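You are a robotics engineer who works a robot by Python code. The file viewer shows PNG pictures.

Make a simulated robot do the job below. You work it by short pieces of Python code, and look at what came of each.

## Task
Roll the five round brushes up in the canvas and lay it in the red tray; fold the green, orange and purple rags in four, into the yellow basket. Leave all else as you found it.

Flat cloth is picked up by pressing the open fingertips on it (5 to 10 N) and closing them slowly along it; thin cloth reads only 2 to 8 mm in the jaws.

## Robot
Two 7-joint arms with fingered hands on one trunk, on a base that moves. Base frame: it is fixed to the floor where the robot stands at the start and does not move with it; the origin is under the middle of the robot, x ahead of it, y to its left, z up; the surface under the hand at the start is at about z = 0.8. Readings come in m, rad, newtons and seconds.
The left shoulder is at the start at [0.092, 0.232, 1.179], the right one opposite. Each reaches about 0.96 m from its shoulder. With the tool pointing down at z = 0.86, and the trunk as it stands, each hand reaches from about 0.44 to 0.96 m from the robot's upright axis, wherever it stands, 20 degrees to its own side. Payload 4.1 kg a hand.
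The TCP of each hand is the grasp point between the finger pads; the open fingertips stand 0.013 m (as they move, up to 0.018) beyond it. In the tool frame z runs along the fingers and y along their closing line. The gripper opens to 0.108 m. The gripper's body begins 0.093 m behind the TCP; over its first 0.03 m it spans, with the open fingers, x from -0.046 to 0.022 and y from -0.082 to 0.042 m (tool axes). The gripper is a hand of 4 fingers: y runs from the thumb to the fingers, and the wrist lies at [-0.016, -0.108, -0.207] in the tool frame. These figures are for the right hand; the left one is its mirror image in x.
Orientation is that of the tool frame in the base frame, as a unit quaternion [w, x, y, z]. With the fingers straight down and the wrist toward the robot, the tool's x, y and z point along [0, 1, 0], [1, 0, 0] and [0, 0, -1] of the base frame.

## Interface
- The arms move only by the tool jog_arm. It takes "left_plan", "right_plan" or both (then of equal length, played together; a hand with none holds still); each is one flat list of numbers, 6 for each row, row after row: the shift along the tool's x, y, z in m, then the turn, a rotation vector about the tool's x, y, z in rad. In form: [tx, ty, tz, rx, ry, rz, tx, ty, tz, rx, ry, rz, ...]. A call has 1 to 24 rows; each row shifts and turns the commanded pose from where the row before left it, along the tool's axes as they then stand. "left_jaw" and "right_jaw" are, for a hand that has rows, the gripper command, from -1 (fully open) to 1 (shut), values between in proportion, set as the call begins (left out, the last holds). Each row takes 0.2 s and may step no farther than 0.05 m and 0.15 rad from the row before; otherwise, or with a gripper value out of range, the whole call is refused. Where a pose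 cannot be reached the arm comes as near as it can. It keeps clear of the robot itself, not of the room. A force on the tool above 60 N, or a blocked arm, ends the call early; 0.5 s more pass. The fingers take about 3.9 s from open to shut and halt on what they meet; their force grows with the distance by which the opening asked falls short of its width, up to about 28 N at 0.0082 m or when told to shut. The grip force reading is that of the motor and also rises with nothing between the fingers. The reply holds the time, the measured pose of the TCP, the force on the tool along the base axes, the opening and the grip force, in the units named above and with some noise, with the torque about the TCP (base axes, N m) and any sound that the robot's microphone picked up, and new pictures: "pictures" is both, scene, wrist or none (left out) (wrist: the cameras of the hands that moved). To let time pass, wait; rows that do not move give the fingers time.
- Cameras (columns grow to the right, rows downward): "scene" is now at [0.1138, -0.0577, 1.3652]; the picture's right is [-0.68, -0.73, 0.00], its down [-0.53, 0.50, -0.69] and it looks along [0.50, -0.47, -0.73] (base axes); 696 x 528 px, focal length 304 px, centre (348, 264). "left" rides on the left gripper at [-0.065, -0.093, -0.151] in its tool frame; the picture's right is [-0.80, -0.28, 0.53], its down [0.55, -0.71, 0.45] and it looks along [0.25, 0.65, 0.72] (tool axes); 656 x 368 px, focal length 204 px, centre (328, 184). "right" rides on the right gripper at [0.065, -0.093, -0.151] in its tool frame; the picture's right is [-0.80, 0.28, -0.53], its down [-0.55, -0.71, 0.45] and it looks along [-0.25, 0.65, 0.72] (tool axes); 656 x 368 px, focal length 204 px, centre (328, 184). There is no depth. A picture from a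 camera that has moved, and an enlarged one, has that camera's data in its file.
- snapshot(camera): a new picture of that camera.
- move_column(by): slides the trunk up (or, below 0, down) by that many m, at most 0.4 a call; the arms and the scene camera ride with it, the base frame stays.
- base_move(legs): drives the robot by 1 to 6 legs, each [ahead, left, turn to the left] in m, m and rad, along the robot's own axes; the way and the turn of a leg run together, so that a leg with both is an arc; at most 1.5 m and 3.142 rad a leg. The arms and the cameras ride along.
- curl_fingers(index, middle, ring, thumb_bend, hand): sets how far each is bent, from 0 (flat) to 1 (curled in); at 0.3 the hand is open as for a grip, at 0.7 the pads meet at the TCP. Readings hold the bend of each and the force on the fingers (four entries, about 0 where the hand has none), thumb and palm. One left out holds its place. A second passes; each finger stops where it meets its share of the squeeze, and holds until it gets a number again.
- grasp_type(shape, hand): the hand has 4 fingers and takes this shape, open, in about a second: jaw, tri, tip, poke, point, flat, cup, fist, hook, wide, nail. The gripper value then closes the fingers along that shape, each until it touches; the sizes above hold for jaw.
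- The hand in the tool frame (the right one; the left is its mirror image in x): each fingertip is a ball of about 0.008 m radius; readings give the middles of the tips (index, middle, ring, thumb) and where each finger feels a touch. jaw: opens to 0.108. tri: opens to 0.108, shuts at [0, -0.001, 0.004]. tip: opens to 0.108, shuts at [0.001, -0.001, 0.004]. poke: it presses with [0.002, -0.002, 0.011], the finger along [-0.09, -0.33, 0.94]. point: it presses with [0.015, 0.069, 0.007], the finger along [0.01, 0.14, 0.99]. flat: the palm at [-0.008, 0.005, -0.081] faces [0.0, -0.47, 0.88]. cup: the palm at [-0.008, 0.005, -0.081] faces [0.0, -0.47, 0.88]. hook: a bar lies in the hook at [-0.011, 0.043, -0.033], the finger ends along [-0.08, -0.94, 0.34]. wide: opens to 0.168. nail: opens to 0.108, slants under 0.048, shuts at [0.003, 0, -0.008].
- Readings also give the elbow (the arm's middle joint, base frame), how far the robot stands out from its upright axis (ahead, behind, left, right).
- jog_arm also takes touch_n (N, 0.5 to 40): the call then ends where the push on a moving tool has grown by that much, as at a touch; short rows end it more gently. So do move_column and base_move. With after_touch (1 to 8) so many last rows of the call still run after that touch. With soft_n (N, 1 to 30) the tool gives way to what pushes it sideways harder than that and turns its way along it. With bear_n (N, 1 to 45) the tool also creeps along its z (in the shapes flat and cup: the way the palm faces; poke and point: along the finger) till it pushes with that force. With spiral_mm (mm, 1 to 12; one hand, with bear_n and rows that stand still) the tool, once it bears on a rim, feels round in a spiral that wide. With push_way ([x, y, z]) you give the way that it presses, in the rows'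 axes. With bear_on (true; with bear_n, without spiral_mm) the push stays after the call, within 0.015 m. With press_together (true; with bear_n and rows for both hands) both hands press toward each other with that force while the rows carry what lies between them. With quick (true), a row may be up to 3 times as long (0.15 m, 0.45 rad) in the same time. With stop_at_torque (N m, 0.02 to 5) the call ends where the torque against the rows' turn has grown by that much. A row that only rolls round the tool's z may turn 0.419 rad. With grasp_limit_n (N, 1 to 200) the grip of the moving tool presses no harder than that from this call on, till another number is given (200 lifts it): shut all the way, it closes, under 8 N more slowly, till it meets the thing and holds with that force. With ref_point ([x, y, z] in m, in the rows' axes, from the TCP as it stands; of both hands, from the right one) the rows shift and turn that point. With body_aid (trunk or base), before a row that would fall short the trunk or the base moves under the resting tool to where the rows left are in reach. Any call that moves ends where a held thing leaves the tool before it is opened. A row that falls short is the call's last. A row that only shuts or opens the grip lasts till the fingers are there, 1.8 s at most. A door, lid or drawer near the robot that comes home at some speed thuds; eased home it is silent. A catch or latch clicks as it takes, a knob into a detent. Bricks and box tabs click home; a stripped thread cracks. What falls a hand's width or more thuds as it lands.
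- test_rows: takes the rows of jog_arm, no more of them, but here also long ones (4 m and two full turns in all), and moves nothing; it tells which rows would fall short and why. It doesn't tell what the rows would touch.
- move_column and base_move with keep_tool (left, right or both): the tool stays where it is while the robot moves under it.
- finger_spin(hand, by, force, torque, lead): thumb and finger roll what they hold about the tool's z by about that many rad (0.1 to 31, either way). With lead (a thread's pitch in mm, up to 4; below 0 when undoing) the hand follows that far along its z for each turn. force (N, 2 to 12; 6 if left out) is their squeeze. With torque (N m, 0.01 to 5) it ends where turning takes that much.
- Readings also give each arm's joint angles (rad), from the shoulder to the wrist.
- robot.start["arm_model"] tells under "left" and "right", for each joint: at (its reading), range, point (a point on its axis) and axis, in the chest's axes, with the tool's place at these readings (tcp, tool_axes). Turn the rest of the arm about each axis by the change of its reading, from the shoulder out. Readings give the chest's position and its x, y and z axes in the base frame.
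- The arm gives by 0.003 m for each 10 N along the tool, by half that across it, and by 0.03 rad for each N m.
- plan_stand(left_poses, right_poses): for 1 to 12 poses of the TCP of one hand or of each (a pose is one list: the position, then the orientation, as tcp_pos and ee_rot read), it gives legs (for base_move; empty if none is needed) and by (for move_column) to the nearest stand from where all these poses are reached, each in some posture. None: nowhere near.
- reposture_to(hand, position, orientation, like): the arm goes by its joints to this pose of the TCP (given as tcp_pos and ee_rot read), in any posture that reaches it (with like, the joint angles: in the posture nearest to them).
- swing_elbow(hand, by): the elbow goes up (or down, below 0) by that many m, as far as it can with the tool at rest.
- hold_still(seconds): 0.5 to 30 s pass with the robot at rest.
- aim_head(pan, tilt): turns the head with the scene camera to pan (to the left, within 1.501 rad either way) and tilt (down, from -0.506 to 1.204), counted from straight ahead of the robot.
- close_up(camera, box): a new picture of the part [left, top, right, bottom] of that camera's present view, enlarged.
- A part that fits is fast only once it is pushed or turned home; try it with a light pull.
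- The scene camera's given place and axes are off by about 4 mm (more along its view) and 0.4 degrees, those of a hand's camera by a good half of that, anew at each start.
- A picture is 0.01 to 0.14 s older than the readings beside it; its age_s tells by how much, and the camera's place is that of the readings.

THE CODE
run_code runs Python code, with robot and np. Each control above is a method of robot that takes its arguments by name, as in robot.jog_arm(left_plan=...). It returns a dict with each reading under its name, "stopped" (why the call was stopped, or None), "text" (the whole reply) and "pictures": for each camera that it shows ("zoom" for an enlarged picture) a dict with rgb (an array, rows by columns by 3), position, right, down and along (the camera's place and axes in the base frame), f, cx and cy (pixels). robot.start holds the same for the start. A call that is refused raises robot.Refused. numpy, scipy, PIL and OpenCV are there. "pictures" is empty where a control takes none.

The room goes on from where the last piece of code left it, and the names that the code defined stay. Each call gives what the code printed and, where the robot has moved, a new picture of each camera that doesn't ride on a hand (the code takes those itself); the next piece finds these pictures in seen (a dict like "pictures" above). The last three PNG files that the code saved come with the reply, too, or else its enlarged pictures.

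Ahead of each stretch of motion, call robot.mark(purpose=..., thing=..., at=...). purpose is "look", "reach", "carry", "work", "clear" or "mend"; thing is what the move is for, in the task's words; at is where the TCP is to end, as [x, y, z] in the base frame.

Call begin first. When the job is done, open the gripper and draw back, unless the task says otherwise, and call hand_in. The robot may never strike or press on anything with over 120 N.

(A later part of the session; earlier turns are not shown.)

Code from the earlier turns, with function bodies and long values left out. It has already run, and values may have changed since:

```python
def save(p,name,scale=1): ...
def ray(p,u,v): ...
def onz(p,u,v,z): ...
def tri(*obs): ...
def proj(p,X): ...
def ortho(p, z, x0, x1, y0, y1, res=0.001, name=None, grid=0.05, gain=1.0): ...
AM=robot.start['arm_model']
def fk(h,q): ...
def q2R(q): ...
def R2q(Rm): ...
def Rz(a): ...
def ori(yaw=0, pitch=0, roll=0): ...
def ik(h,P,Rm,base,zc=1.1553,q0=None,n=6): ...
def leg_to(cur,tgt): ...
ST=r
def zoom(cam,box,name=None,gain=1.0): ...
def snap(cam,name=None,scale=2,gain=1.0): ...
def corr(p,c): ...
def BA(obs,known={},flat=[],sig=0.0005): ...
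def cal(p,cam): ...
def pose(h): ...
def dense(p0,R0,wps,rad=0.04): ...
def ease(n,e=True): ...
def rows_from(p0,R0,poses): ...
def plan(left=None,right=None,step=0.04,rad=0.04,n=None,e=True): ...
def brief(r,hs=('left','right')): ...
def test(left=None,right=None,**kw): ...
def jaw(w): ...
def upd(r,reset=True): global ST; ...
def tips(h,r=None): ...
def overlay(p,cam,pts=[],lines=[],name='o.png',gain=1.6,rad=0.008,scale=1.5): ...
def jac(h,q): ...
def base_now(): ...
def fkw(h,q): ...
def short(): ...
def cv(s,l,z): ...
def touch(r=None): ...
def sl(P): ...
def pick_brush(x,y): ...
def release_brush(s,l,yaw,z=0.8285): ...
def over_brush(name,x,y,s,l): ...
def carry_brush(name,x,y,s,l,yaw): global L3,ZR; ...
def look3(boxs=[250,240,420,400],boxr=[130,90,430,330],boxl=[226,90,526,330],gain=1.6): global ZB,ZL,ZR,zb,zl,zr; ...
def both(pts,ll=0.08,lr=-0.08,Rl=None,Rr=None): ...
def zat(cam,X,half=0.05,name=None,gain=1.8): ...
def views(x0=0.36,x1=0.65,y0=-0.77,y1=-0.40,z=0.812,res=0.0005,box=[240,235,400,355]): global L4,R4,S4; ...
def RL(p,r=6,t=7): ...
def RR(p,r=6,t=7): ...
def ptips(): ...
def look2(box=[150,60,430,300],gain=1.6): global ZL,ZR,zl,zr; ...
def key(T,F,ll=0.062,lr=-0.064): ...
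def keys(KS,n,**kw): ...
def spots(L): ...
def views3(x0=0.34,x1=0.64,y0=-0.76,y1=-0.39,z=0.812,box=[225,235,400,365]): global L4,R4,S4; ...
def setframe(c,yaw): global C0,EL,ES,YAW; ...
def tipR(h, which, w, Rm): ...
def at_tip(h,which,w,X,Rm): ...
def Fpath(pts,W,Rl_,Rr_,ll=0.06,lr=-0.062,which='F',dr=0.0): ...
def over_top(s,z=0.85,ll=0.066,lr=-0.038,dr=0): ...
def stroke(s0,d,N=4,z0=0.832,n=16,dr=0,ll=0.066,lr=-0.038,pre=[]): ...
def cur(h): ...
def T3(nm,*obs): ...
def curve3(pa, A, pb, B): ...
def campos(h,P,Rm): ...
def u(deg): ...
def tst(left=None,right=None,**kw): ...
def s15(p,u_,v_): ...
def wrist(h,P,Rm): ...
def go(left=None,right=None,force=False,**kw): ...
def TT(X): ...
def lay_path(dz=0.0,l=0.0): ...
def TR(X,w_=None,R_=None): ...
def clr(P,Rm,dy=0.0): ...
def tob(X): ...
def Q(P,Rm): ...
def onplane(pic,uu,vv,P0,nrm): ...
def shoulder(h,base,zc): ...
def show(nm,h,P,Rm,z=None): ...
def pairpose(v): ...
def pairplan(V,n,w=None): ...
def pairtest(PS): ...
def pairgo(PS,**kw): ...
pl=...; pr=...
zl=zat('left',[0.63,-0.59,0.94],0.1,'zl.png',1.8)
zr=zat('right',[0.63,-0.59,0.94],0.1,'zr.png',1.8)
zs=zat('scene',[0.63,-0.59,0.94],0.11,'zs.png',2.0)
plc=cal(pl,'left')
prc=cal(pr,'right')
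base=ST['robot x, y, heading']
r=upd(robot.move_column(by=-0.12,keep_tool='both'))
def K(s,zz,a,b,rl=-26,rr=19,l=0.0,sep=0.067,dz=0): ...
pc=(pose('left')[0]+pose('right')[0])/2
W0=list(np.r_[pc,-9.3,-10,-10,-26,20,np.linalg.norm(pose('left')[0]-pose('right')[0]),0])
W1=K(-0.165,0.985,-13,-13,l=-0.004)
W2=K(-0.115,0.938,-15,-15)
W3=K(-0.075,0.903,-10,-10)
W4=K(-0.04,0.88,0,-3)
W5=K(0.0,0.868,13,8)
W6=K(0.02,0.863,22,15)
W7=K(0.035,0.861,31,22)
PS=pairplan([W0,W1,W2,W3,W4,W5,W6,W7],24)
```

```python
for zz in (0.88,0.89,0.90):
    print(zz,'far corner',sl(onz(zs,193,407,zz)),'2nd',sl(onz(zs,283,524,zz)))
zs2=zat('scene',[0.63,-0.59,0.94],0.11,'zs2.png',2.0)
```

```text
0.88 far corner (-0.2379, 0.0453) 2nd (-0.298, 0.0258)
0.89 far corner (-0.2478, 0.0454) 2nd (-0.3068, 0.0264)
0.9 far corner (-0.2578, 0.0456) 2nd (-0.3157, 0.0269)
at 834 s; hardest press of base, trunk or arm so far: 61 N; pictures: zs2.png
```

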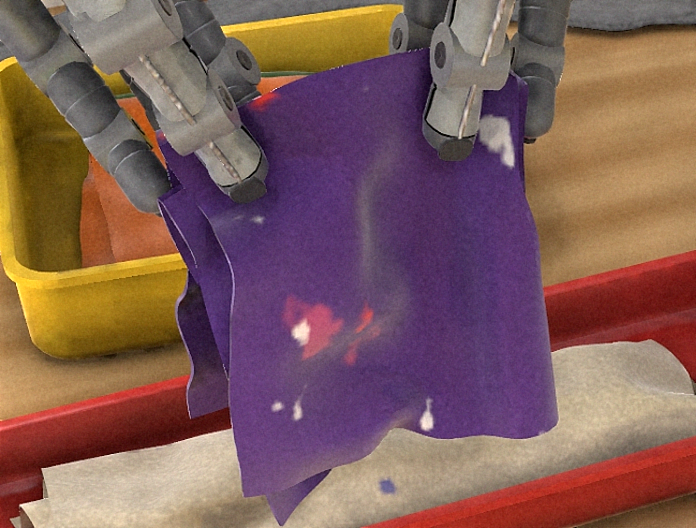

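```python
W1=K(-0.165,0.985,-10,-10,l=-0.004)
W2=K(-0.115,0.952,-10,-10)
W2b=K(-0.093,0.93,-10,-10)
W3=K(-0.07,0.904,-7,-8)
W4=K(-0.038,0.882,0,-3)
PS=pairplan([W0,W1,W2,W2b,W3,W4],22)
if pairtest(PS):
    r=pairgo(PS)
    pl=snap('left','l.png',2,1.6);pr=snap('right','r.png',2,1.6)
    z=zat('scene',cv(-0.04,0,0.86),0.14,'z.png',2.0)
    print(sl(pose('left')[0]),sl(pose('right')[0]),r['chest position'])
```

```text
ok
left p [0.8493, -0.5792, 0.8818] F [3.0, -1.6, 1.1] w 0.0 g 15.3 ff [0.0, 0.0, 0.0, 0.1, 0.0, 0.0] q [ 1.52  0.42 -1.53  0.56 -1.28  0.65 -2.57] el [0.506, -0.238, 1.102]
right p [0.8373, -0.6463, 0.8812] F [-1.3, 2.1, 0.2] w 0.0 g 15.4 ff [0.1, 0.1, 0.0, 0.0, 0.0, 0.1] q [ 1.35  0.52 -1.09  1.    1.2  -0.96  0.84] el [0.387, -0.786, 1.063]
  > left joints allow a turn about the tool's z of: [0.175, -0.524]
  > right joints allow a turn about the tool's z of: [0.698, -0.524]
  > hardest press of base, trunk or arm so far: 61 N
  > stops so far: 1
(-0.0367, 0.0343) (-0.0377, -0.0338) [-0.0026, -0.3931, 1.0941]
at 839 s; hardest press of base, trunk or arm so far: 61 N; pictures: scene, l.png, r.png, z.png
```

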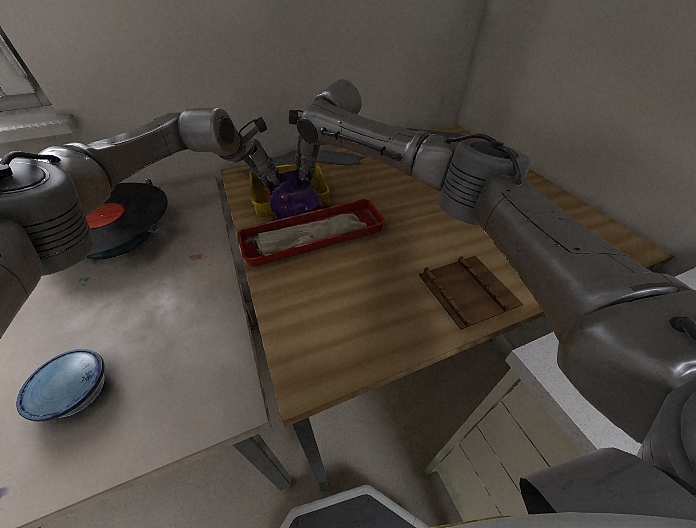

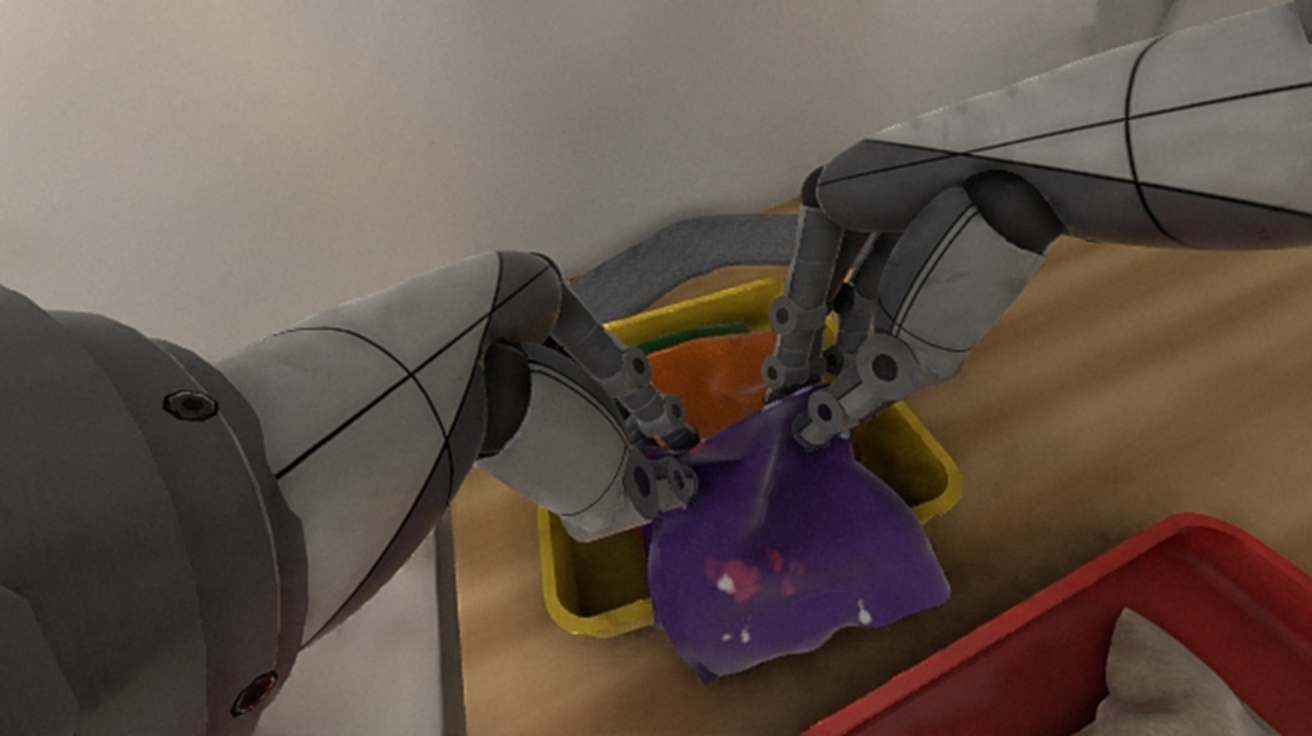

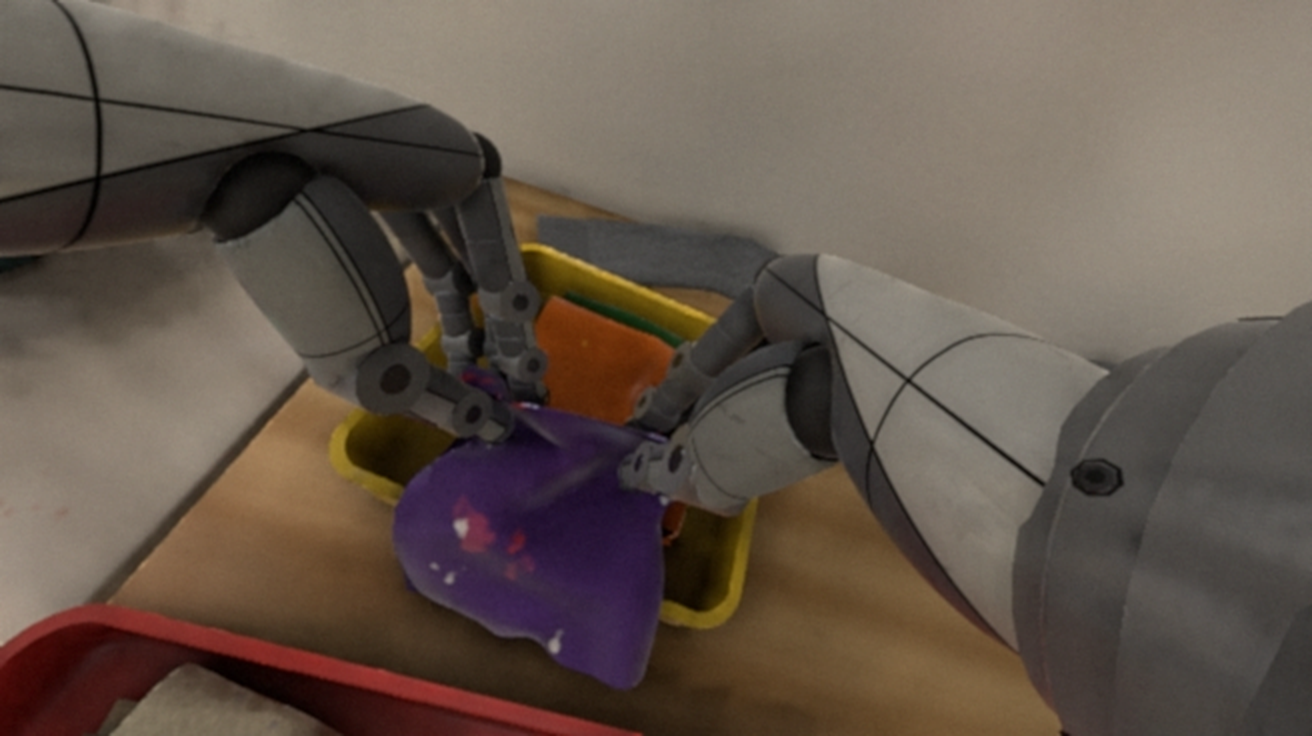

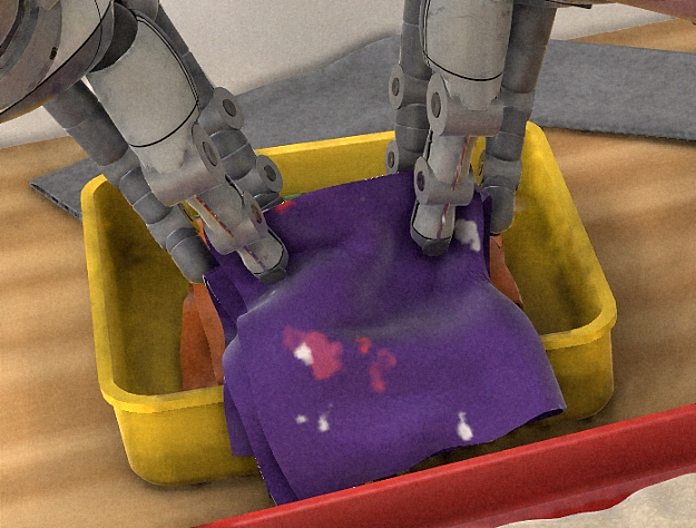

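```python
plc=cal(pl,'left');prc=cal(pr,'right')
T3('spot',(z,464,429),(plc,432,307),(prc,277.5,322))
T3('BR',(z,565,409),(plc,474,297),(prc,316,342))
T3('red',(z,284,207),(plc,349,223.5),(prc,258,203))
W4c=list(np.r_[(pose('left')[0]+pose('right')[0])/2,-9.3,0,-3,-26,19,0.0675,0])
W5=K(0.0,0.872,13,8)
W6=K(0.02,0.868,22,15)
W7=K(0.036,0.865,31,22)
PS=pairplan([W4c,W5,W6,W7],12)
if pairtest(PS):
    r=pairgo(PS)
    pl=snap('left','l.png',2,1.6);pr=snap('right','r.png',2,1.6)
    z=zat('scene',cv(0,0,0.86),0.14,'z.png',2.0)
    print(sl(pose('left')[0]),sl(pose('right')[0]),r['chest position'])
```

```text
spot [ 0.7606 -0.6273  0.8289] sl (-0.1165, -0.0275) err [0.0006, 0.0009, 0.0011]
BR [ 0.7509 -0.6642  0.8318] sl (-0.1201, -0.0655) err [0.0026, 0.0019, 0.0023]
red [ 0.8331 -0.5885  0.8981] sl (-0.0512, 0.0225) err [0.0008, 0.0006, 0.0011]
ok
left p [0.9236, -0.5922, 0.8641] F [1.1, 0.6, 2.8] w 0.0 g 14.9 ff [0.1, 0.0, 0.0, 0.0, 0.1, 0.0] q [ 1.4   0.31 -1.52  0.4  -1.42  0.07 -2.72] el [0.495, -0.262, 1.043]
right p [0.9097, -0.658, 0.8644] F [-2.5, 1.6, -0.5] w 0.0 g 15.5 ff [0.0, 0.0, 0.0, 0.0, 0.0, 0.0] q [ 1.25  0.44 -1.11  0.84  0.77 -0.48  0.97] el [0.385, -0.765, 1.013]
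  > left joints allow a turn about the tool's z of: [0.0, 0.0]
  > right joints allow a turn about the tool's z of: [0.698, -0.175]
  > hardest press of base, trunk or arm so far: 61 N
  > stops so far: 1
(0.0387, 0.0335) (0.0356, -0.0337) [-0.0027, -0.3932, 1.0934]
at 842 s; hardest press of base, trunk or arm so far: 61 N; pictures: scene, l.png, r.png, z.png
```

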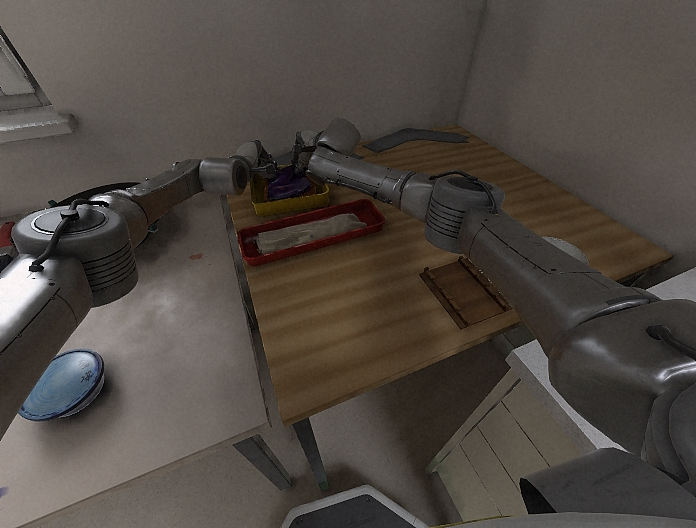

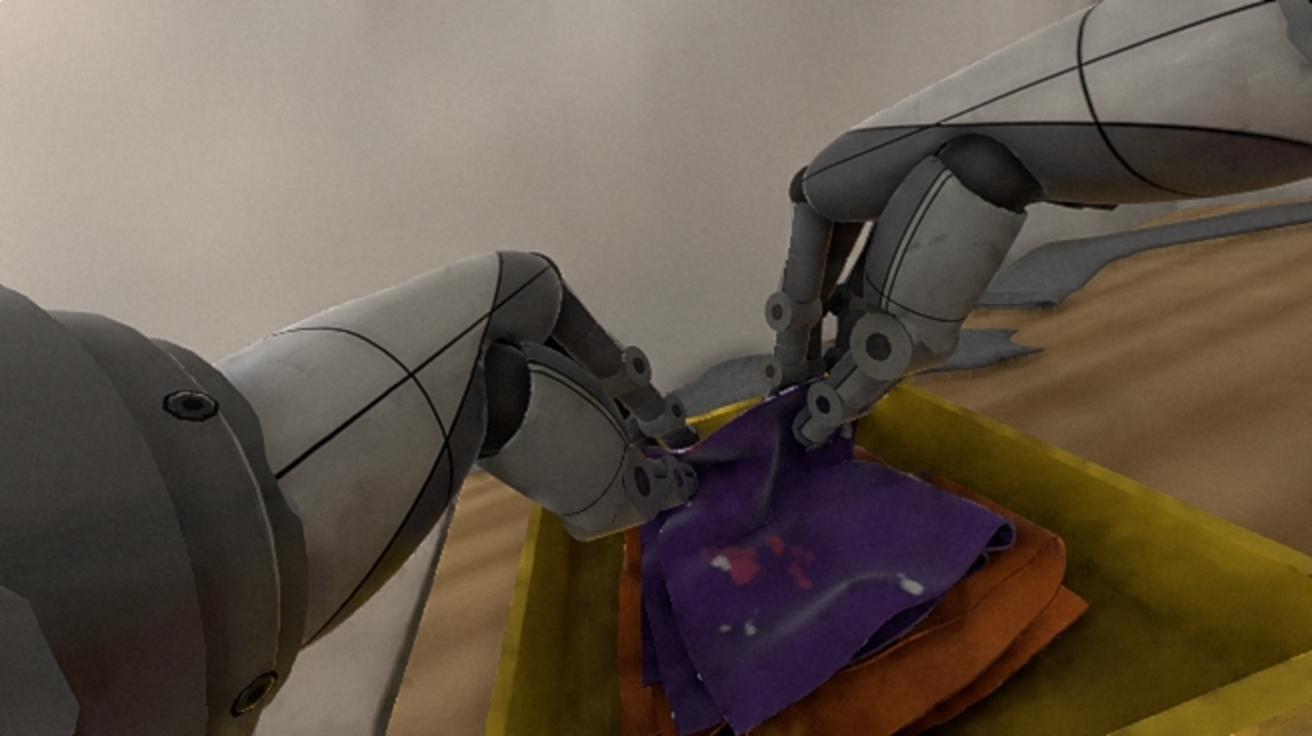

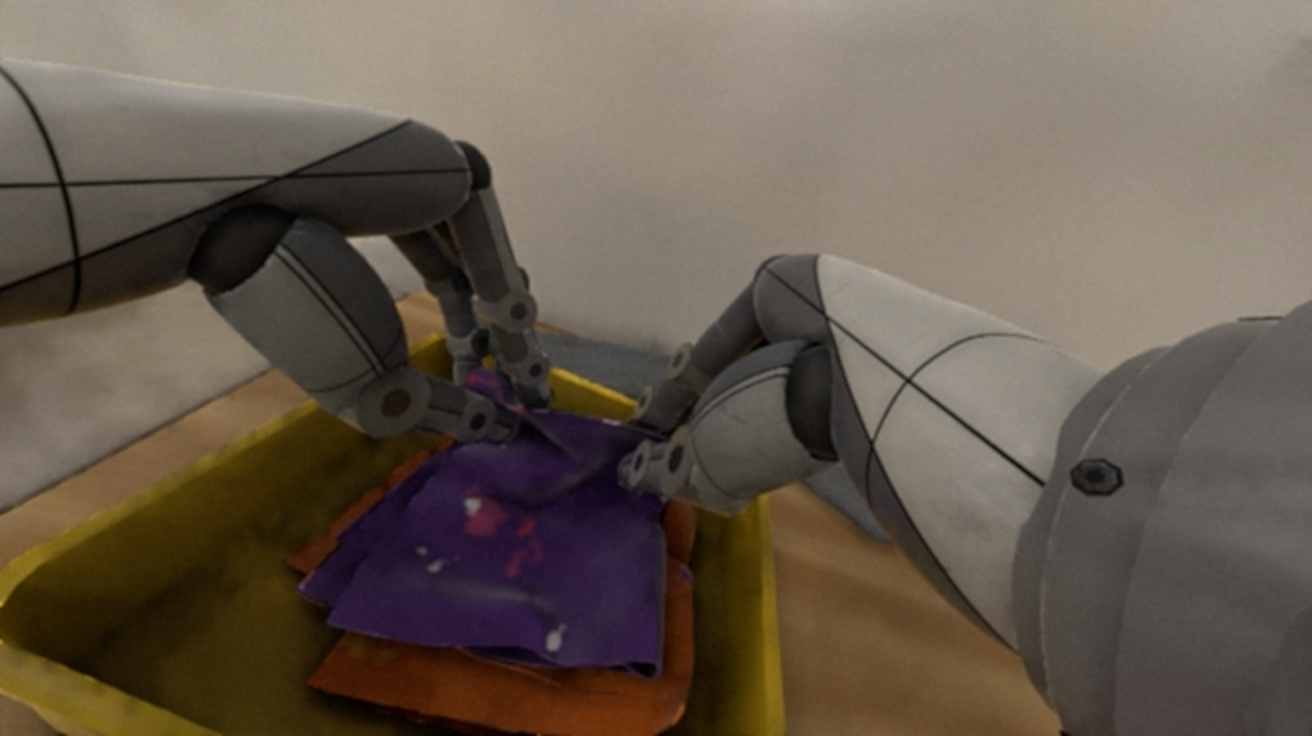

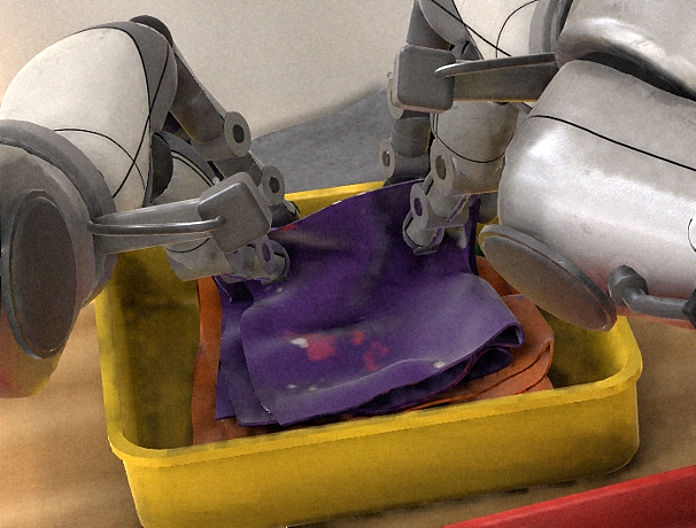

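```python
print(ST['left_bend'],ST['right_bend'],ST['left_shape'],ST['right_shape'])
print(ST['left_fingertips'],ST['right_fingertips'])
robot.mark(purpose='clear',thing='purple rag',at=list(pose('right')[0]))
r=upd(robot.curl_fingers(index=0.47,middle=0.47,ring=0.47,hand='left'))
r=upd(robot.curl_fingers(index=0.47,middle=0.47,ring=0.47,hand='right'));brief(r)
print(ST['left_bend'],ST['right_bend']);print(ST['left_fingertips'],ST['right_fingertips'])
pl=snap('left','l.png',2,1.8);pr=snap('right','r.png',2,1.8)
z=zat('scene',cv(0,0,0.86),0.14,'z.png',2.0)
```

```text
[0.71, 0.71, 0.72, 0.64] [0.67, 0.7, 0.71, 0.7] jaw jaw
[[-0.0104, -0.0007, 0.0027], [0.0107, 0.0021, 0.0049], [0.0268, -0.0001, 0.0003], [0.0004, -0.016, 0.0031]] [[0.0082, 0.0065, 0.0063], [-0.0099, 0.0047, 0.006], [-0.0284, 0.0017, 0.0009], [0.0003, -0.0103, 0.0044]]
left p [0.9237, -0.5922, 0.8641] F [1.1, 0.6, 2.7] w 0.007 g 0.0 ff [0.0, 0.0, 0.0, 0.0, 0.1, 0.0] q [ 1.4   0.31 -1.52  0.4  -1.42  0.07 -2.72] el [0.495, -0.262, 1.043]
right p [0.9098, -0.658, 0.8643] F [-2.5, 1.4, -0.3] w 0.0085 g 0.1 ff [0.0, 0.0, 0.0, 0.0, 0.0, 0.1] q [ 1.25  0.44 -1.11  0.84  0.77 -0.48  0.97] el [0.385, -0.765, 1.013]
  > hardest press of base, trunk or arm so far: 61 N
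  > stops so far: 1
[0.53, 0.47, 0.47, 0.82] [0.47, 0.55, 0.63, 0.75]
[[-0.007, 0.023, 0.0078], [0.0101, 0.0383, 0.0043], [0.028, 0.0389, -0.0005], [-0.0033, 0.0047, -0.0037]] [[0.0072, 0.0327, 0.0081], [-0.0101, 0.0272, 0.0049], [-0.0273, 0.0184, -0.0003], [0.0046, 0.0143, -0.0051]]
at 846 s; hardest press of base, trunk or arm so far: 61 N; pictures: scene, l.png, r.png, z.png
```

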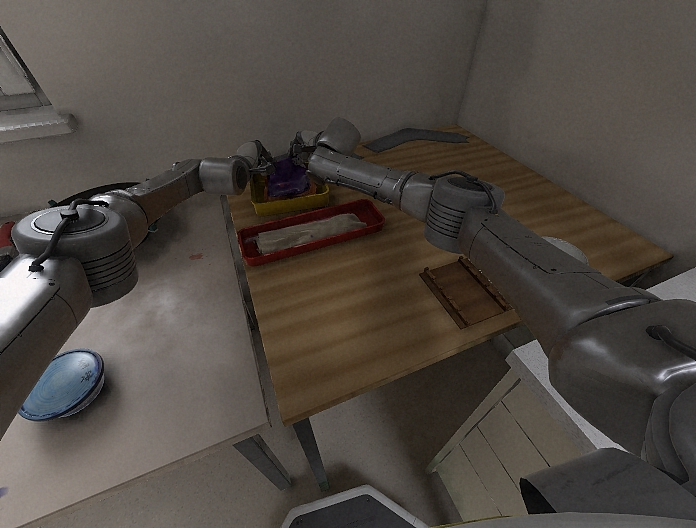

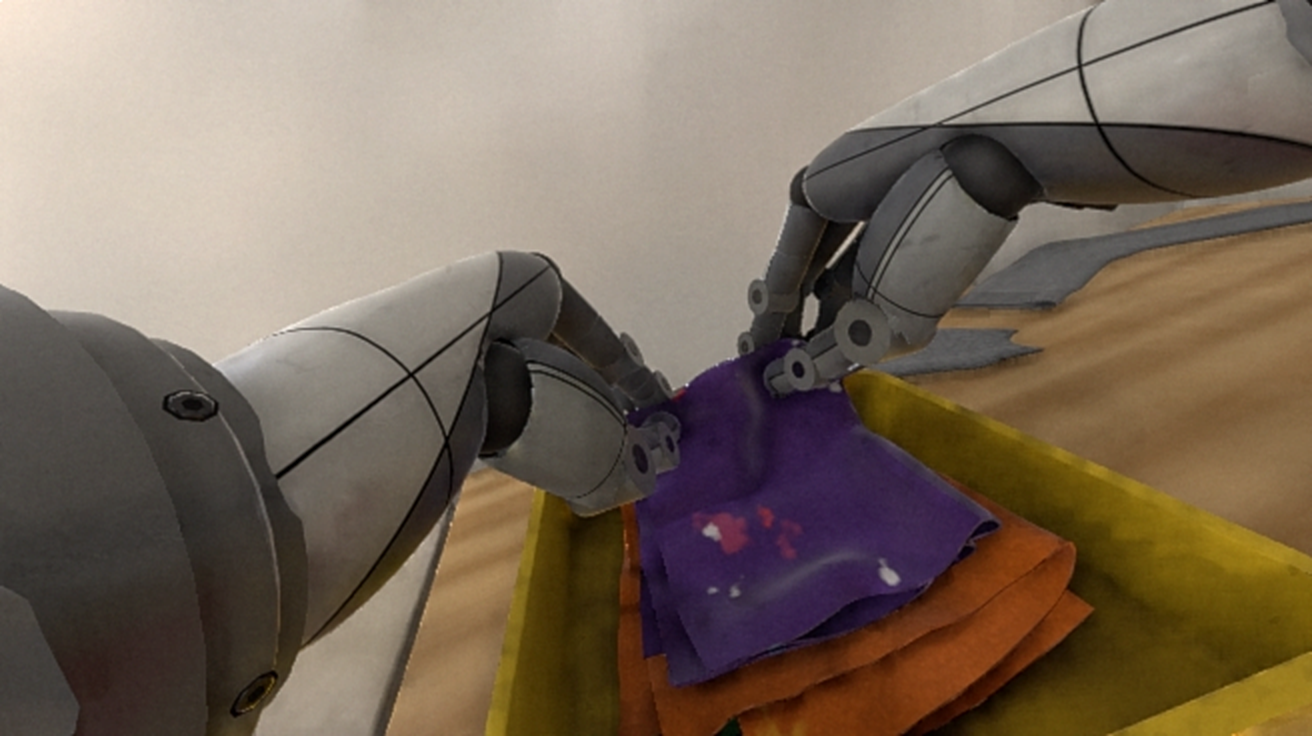

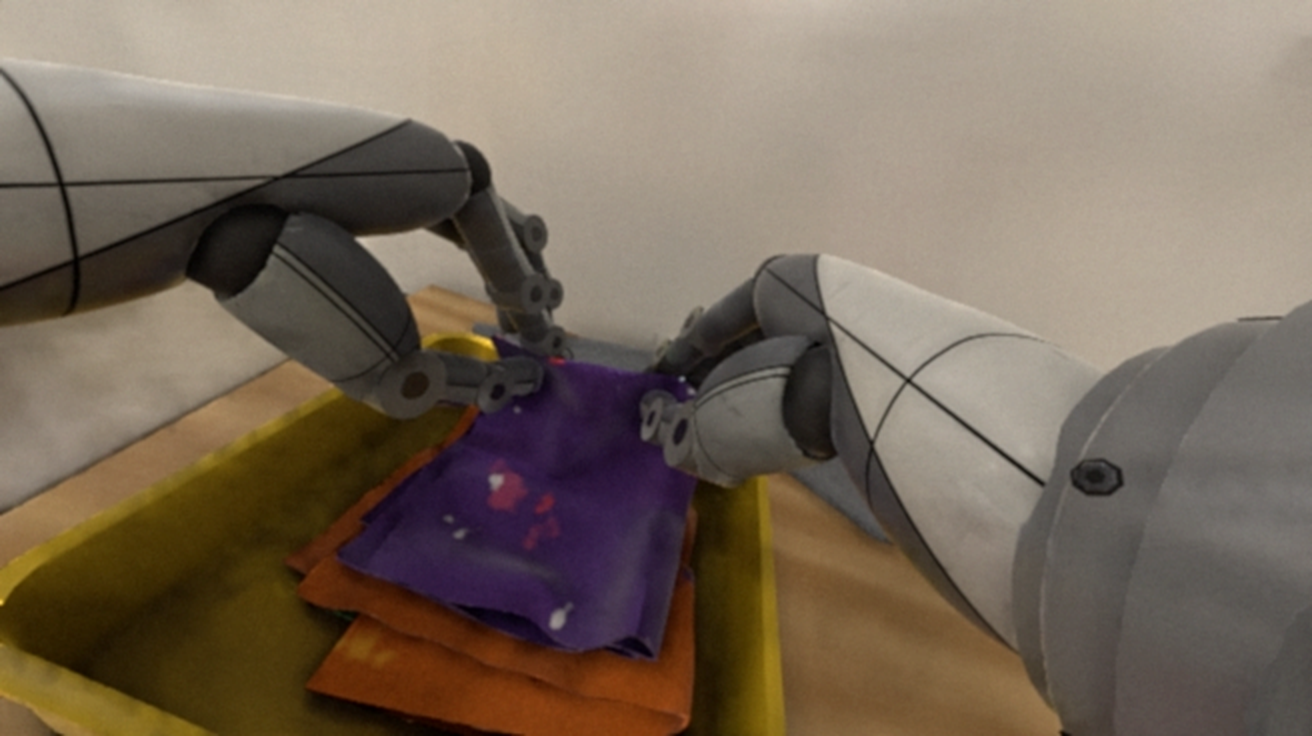

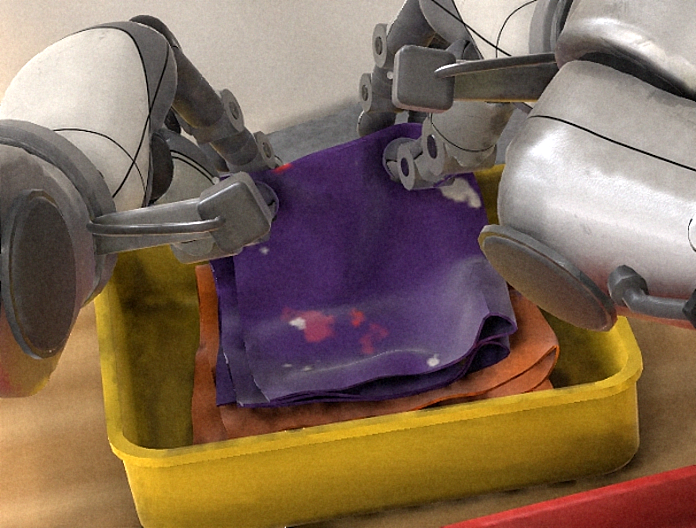

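```python
plc=cal(pl,'left');prc=cal(pr,'right')
T3('spot',(z,433,361),(plc,444.5,287),(prc,280,308.5))
T3('BR',(z,510,330),(plc,498,263),(prc,328,328))
T3('BL',(z,268,402),(plc,353,337),(prc,170,277))
T3('red',(z,281,169),(plc,339,198),(prc,279,180))
T3('white',(z,297,323),(plc,355,265),(prc,248,241))
T3('spotL',(z,264,250),(prc,258.5,205))
for h in ('left','right'):
    P,Rm=pose(h)
    for t in ST[h+'_fingertips']:
        X=P+Rm@np.array(t);print(h,sl(X),round(X[2],4))
zl=zat('left',cv(0.04,0,0.87),0.09,'zl.png',2.0)
zr=zat('right',cv(0.04,0,0.87),0.09,'zr.png',2.0)
```

```text
spot [ 0.8484 -0.6383  0.8292] sl (-0.0281, -0.0242) err [0.0003, 0.0014, 0.0014]
BR [ 0.8351 -0.6691  0.843 ] sl (-0.0362, -0.0567) err [0.0008, 0.0016, 0.0017]
BL [ 0.8472 -0.5667  0.8344] sl (-0.0408, 0.0463) err [0.004, 0.0016, 0.0056]
red [ 0.9279 -0.6072  0.8834] sl (0.0454, 0.0194) err [0.0012, 0.0005, 0.0008]
white [ 0.9011 -0.5969  0.8295] sl (0.0172, 0.0252) err [0.0008, 0.0007, 0.0004]
spotL [ 0.9271 -0.5944  0.8503] sl (0.0425, 0.0319) err [0.0006, 0.0006]
left (0.0605, 0.0237) 0.8725
left (0.076, 0.0406) 0.8766
left (0.0783, 0.0588) 0.8739
left (0.0404, 0.0322) 0.8706
right (0.0681, -0.0242) 0.8713
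right (0.0639, -0.0416) 0.8668
right (0.056, -0.0595) 0.863
right (0.0467, -0.031) 0.8754
at 846 s; hardest press of base, trunk or arm so far: 61 N; pictures: zl.png, zr.png
```

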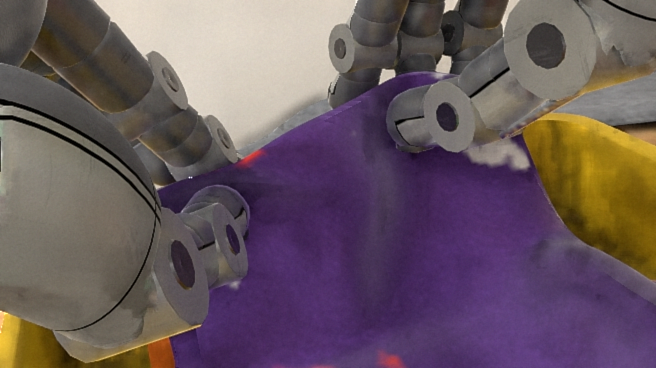

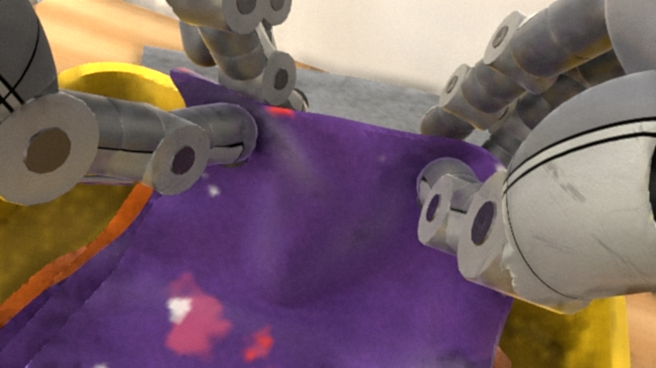

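```python
r=upd(robot.curl_fingers(index=0.33,middle=0.33,ring=0.33,hand='left'))
r=upd(robot.curl_fingers(index=0.33,middle=0.33,ring=0.33,hand='right'));brief(r)
print(ST['left_bend'],ST['right_bend'])
for h in ('left','right'):
    P,Rm=pose(h)
    for t in ST[h+'_fingertips']:
        X=P+Rm@np.array(t);print(h,sl(X),round(X[2],4))
pl=snap('left','l.png',2,1.8);pr=snap('right','r.png',2,1.8)
z=zat('scene',cv(0,0,0.86),0.14,'z.png',2.0)
```

```text
left p [0.9237, -0.5922, 0.8641] F [1.0, 0.5, 2.5] w 0.0072 g 0.0 ff [0.1, 0.0, 0.0, 0.0, 0.1, 0.1] q [ 1.4   0.31 -1.52  0.4  -1.42  0.07 -2.72] el [0.495, -0.262, 1.043]
right p [0.9098, -0.6581, 0.8644] F [-2.5, 1.6, -0.3] w 0.0209 g 0.1 ff [0.0, 0.0, 0.0, 0.1, 0.1, 0.0] q [ 1.25  0.44 -1.11  0.84  0.77 -0.48  0.97] el [0.385, -0.765, 1.013]
  > hardest press of base, trunk or arm so far: 61 N
  > stops so far: 1
[0.52, 0.33, 0.33, 0.79] [0.38, 0.33, 0.33, 0.86]
left (0.0605, 0.0237) 0.8725
left (0.0927, 0.0403) 0.8856
left (0.0949, 0.0576) 0.8833
left (0.0404, 0.0322) 0.8706
right (0.084, -0.0247) 0.8809
right (0.0915, -0.042) 0.8783
right (0.0931, -0.06) 0.8776
right (0.0483, -0.0298) 0.8768
at 849 s; hardest press of base, trunk or arm so far: 61 N; pictures: scene, l.png, r.png, z.png
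```

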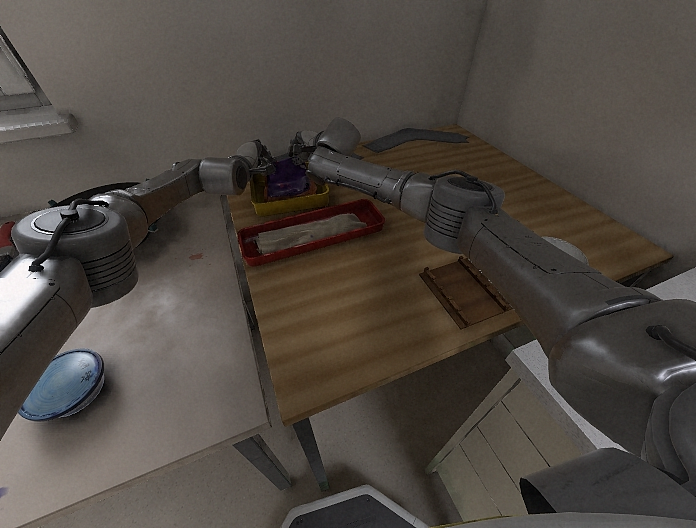

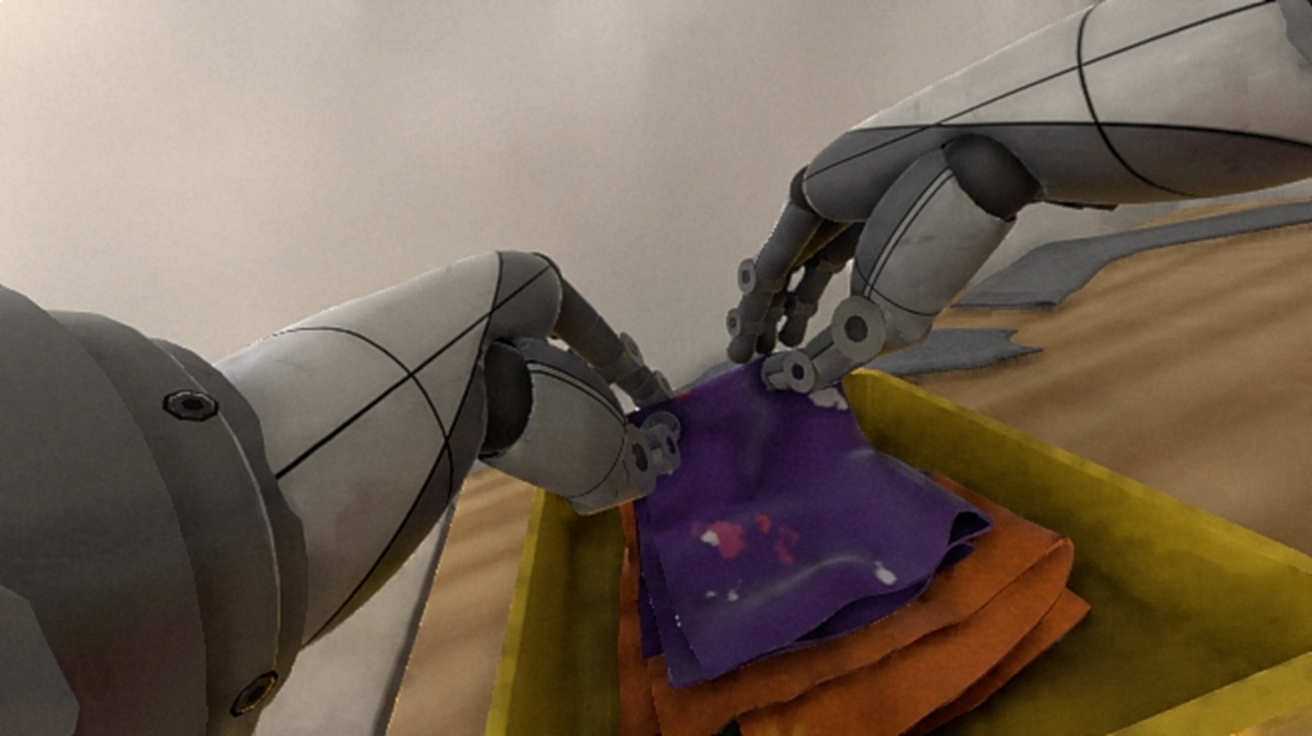

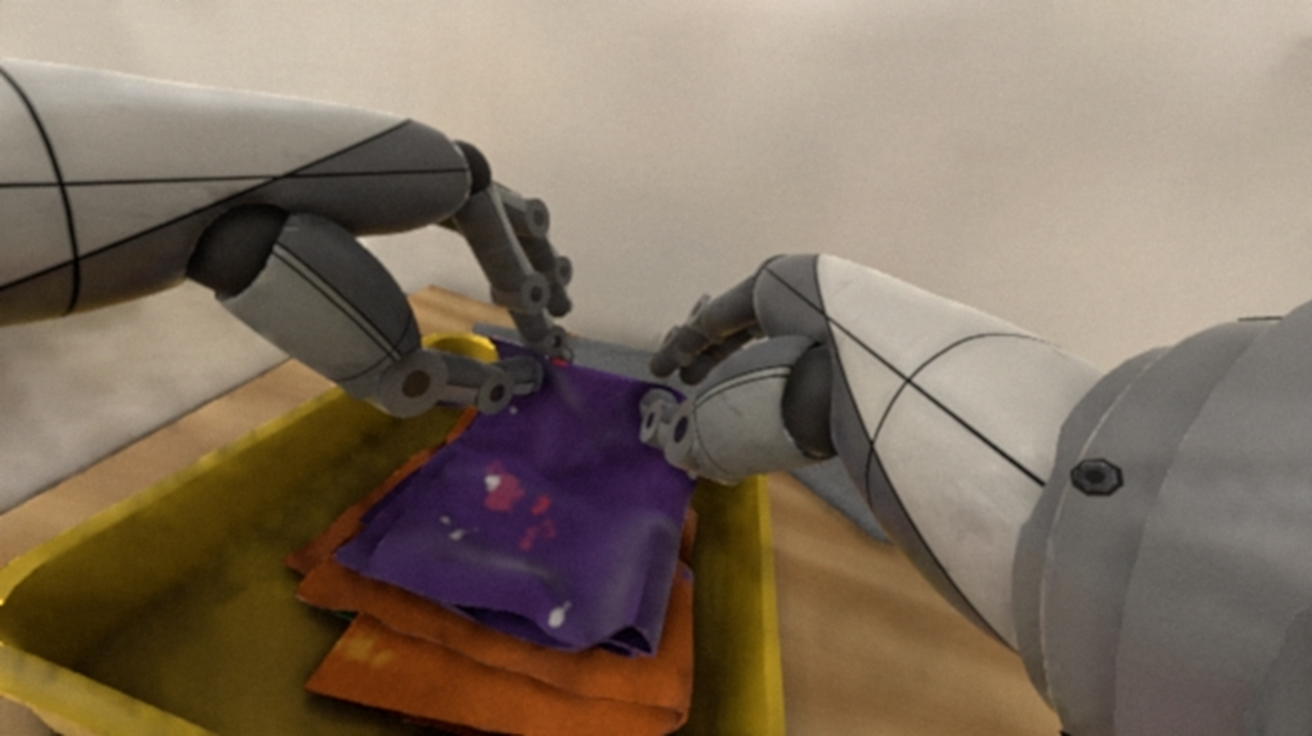

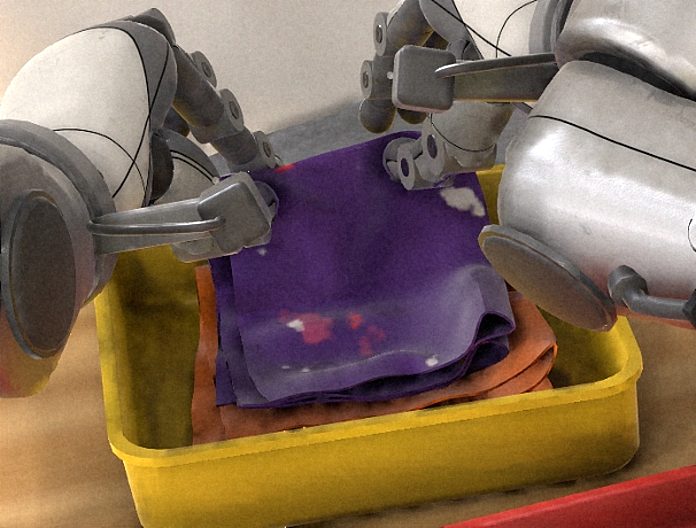

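```python
P,Rm=pose('left')
L=[(P,Rm)]*3+[(P+np.array([0,0,d]),Rm) for d in (0.003,0.008,0.014,0.019,0.022)]
r=upd(robot.jog_arm(left_plan=rows_from(P,Rm,L),left_jaw=jaw(0.05)));brief(r)
for h in ('left','right'):
    P,Rm=pose(h)
    for t in ST[h+'_fingertips']:
        X=P+Rm@np.array(t);print(h,sl(X),round(X[2],4))
pl=snap('left','l.png',2,1.8);pr=snap('right','r.png',2,1.8)
z=zat('scene',cv(0,0,0.86),0.14,'z.png',2.0)
```

```text
left p [0.9235, -0.5921, 0.8861] F [0.2, -1.2, 1.3] w 0.0498 g 0.1 ff [0.0, 0.0, 0.1, 0.0, 0.0, 0.0] q [ 1.5   0.34 -1.78  0.46 -1.36  0.04 -2.5 ] el [0.501, -0.26, 1.078]
right p [0.9102, -0.6589, 0.8641] F [-1.9, 2.2, 0.2] w 0.0277 g 0.1 ff [0.0, 0.0, 0.0, 0.0, 0.0, 0.1] q [ 1.25  0.44 -1.11  0.84  0.77 -0.48  0.97] el [0.385, -0.765, 1.014]
  > left joints allow a turn about the tool's z of: [0.0, 0.0]
  > hardest press of base, trunk or arm so far: 61 N
  > stops so far: 1
left (0.0677, 0.024) 0.9017
left (0.0699, 0.0409) 0.8953
left (0.0733, 0.0574) 0.8928
left (0.0119, 0.035) 0.8658
right (0.0911, -0.0254) 0.8833
right (0.092, -0.0428) 0.878
right (0.0936, -0.0608) 0.8773
right (0.0488, -0.0306) 0.8765
at 852 s; hardest press of base, trunk or arm so far: 61 N; pictures: scene, l.png, r.png, z.png
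```

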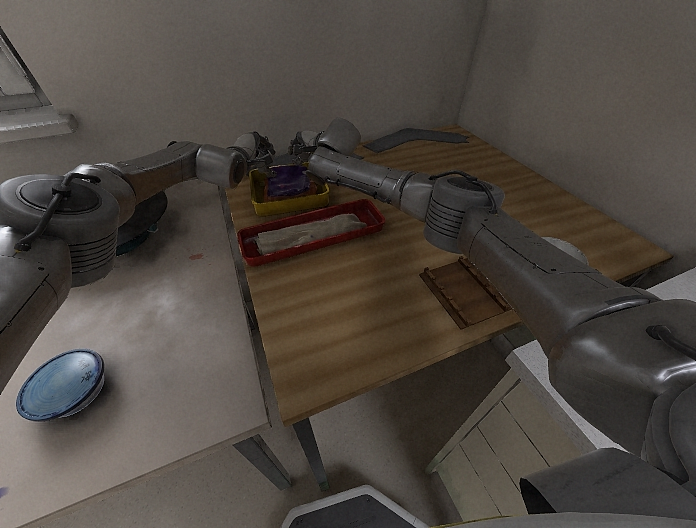

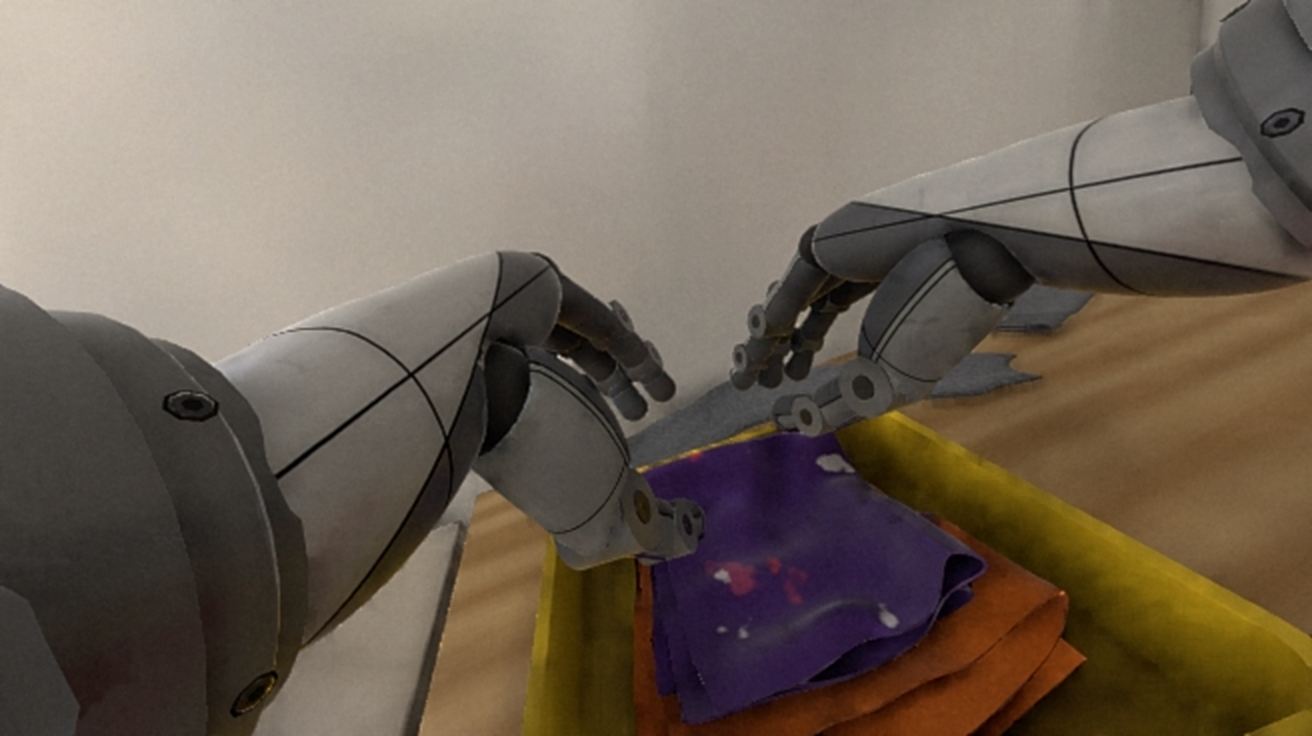

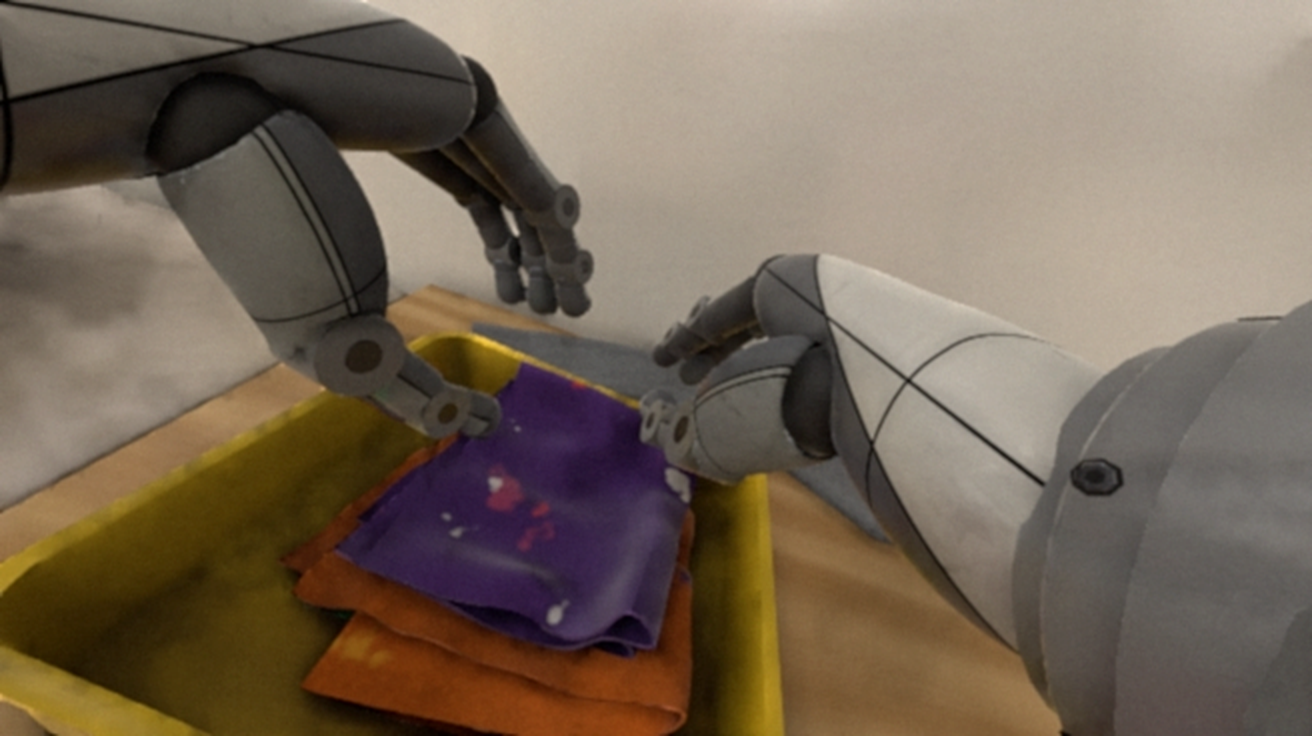

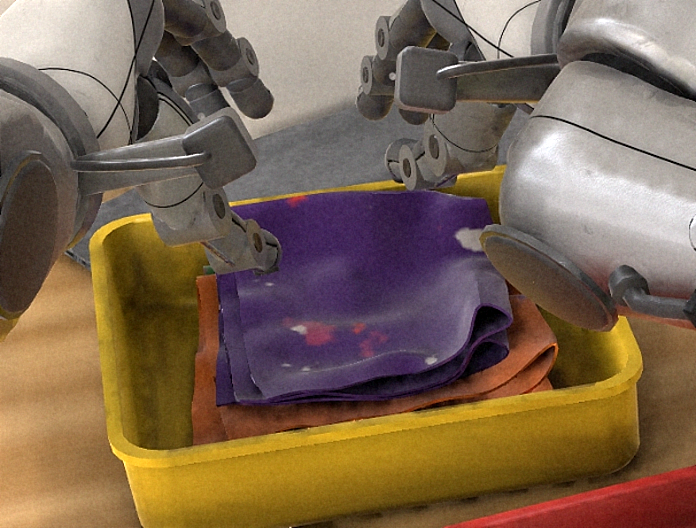

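```python
plc=cal(pl,'left');prc=cal(pr,'right')
T3('red',(z,296,200),(plc,348,228),(prc,289.5,192))
T3('spotR',(z,468,238),(plc,416,231),(prc,339,241))
T3('white',(z,299,329),(plc,361,288),(prc,247.5,242))
T3('spot',(z,431,360),(plc,444,309),(prc,278,307))
T3('spotL',(z,269,284),(prc,258.5,214))
T3('BRtop',(z,495,305),(plc,481,279),(prc,314,307))
zl=zat('left',cv(0.04,0,0.84),0.1,'zl.png',2.0)
zr=zat('right',cv(0.04,0,0.84),0.1,'zr.png',2.0)
zs=zat('scene',cv(0.0,0,0.84),0.11,'zs.png',2.2)
```

```text
red [ 0.9641 -0.619   0.8493] sl (0.083, 0.0136) err [0.0008, 0.0007, 0.0013]
spotR [ 0.9262 -0.6832  0.8341] sl (0.056, -0.0559) err [0.0005, 0.0005, 0.0007]
white [ 0.9017 -0.5971  0.8259] sl (0.0179, 0.0252) err [0.0008, 0.001, 0.001]
spot [ 0.8491 -0.6373  0.8298] sl (-0.0275, -0.0231) err [0.0005, 0.0013, 0.0014]
spotL [ 0.9384 -0.5954  0.8289] sl (0.0538, 0.0327) err [0.0011, 0.0011]
BRtop [ 0.8398 -0.6608  0.8531] sl (-0.0329, -0.0477) err [0.0035, 0.002, 0.0043]
at 852 s; hardest press of base, trunk or arm so far: 61 N; pictures: zl.png, zr.png, zs.png
```

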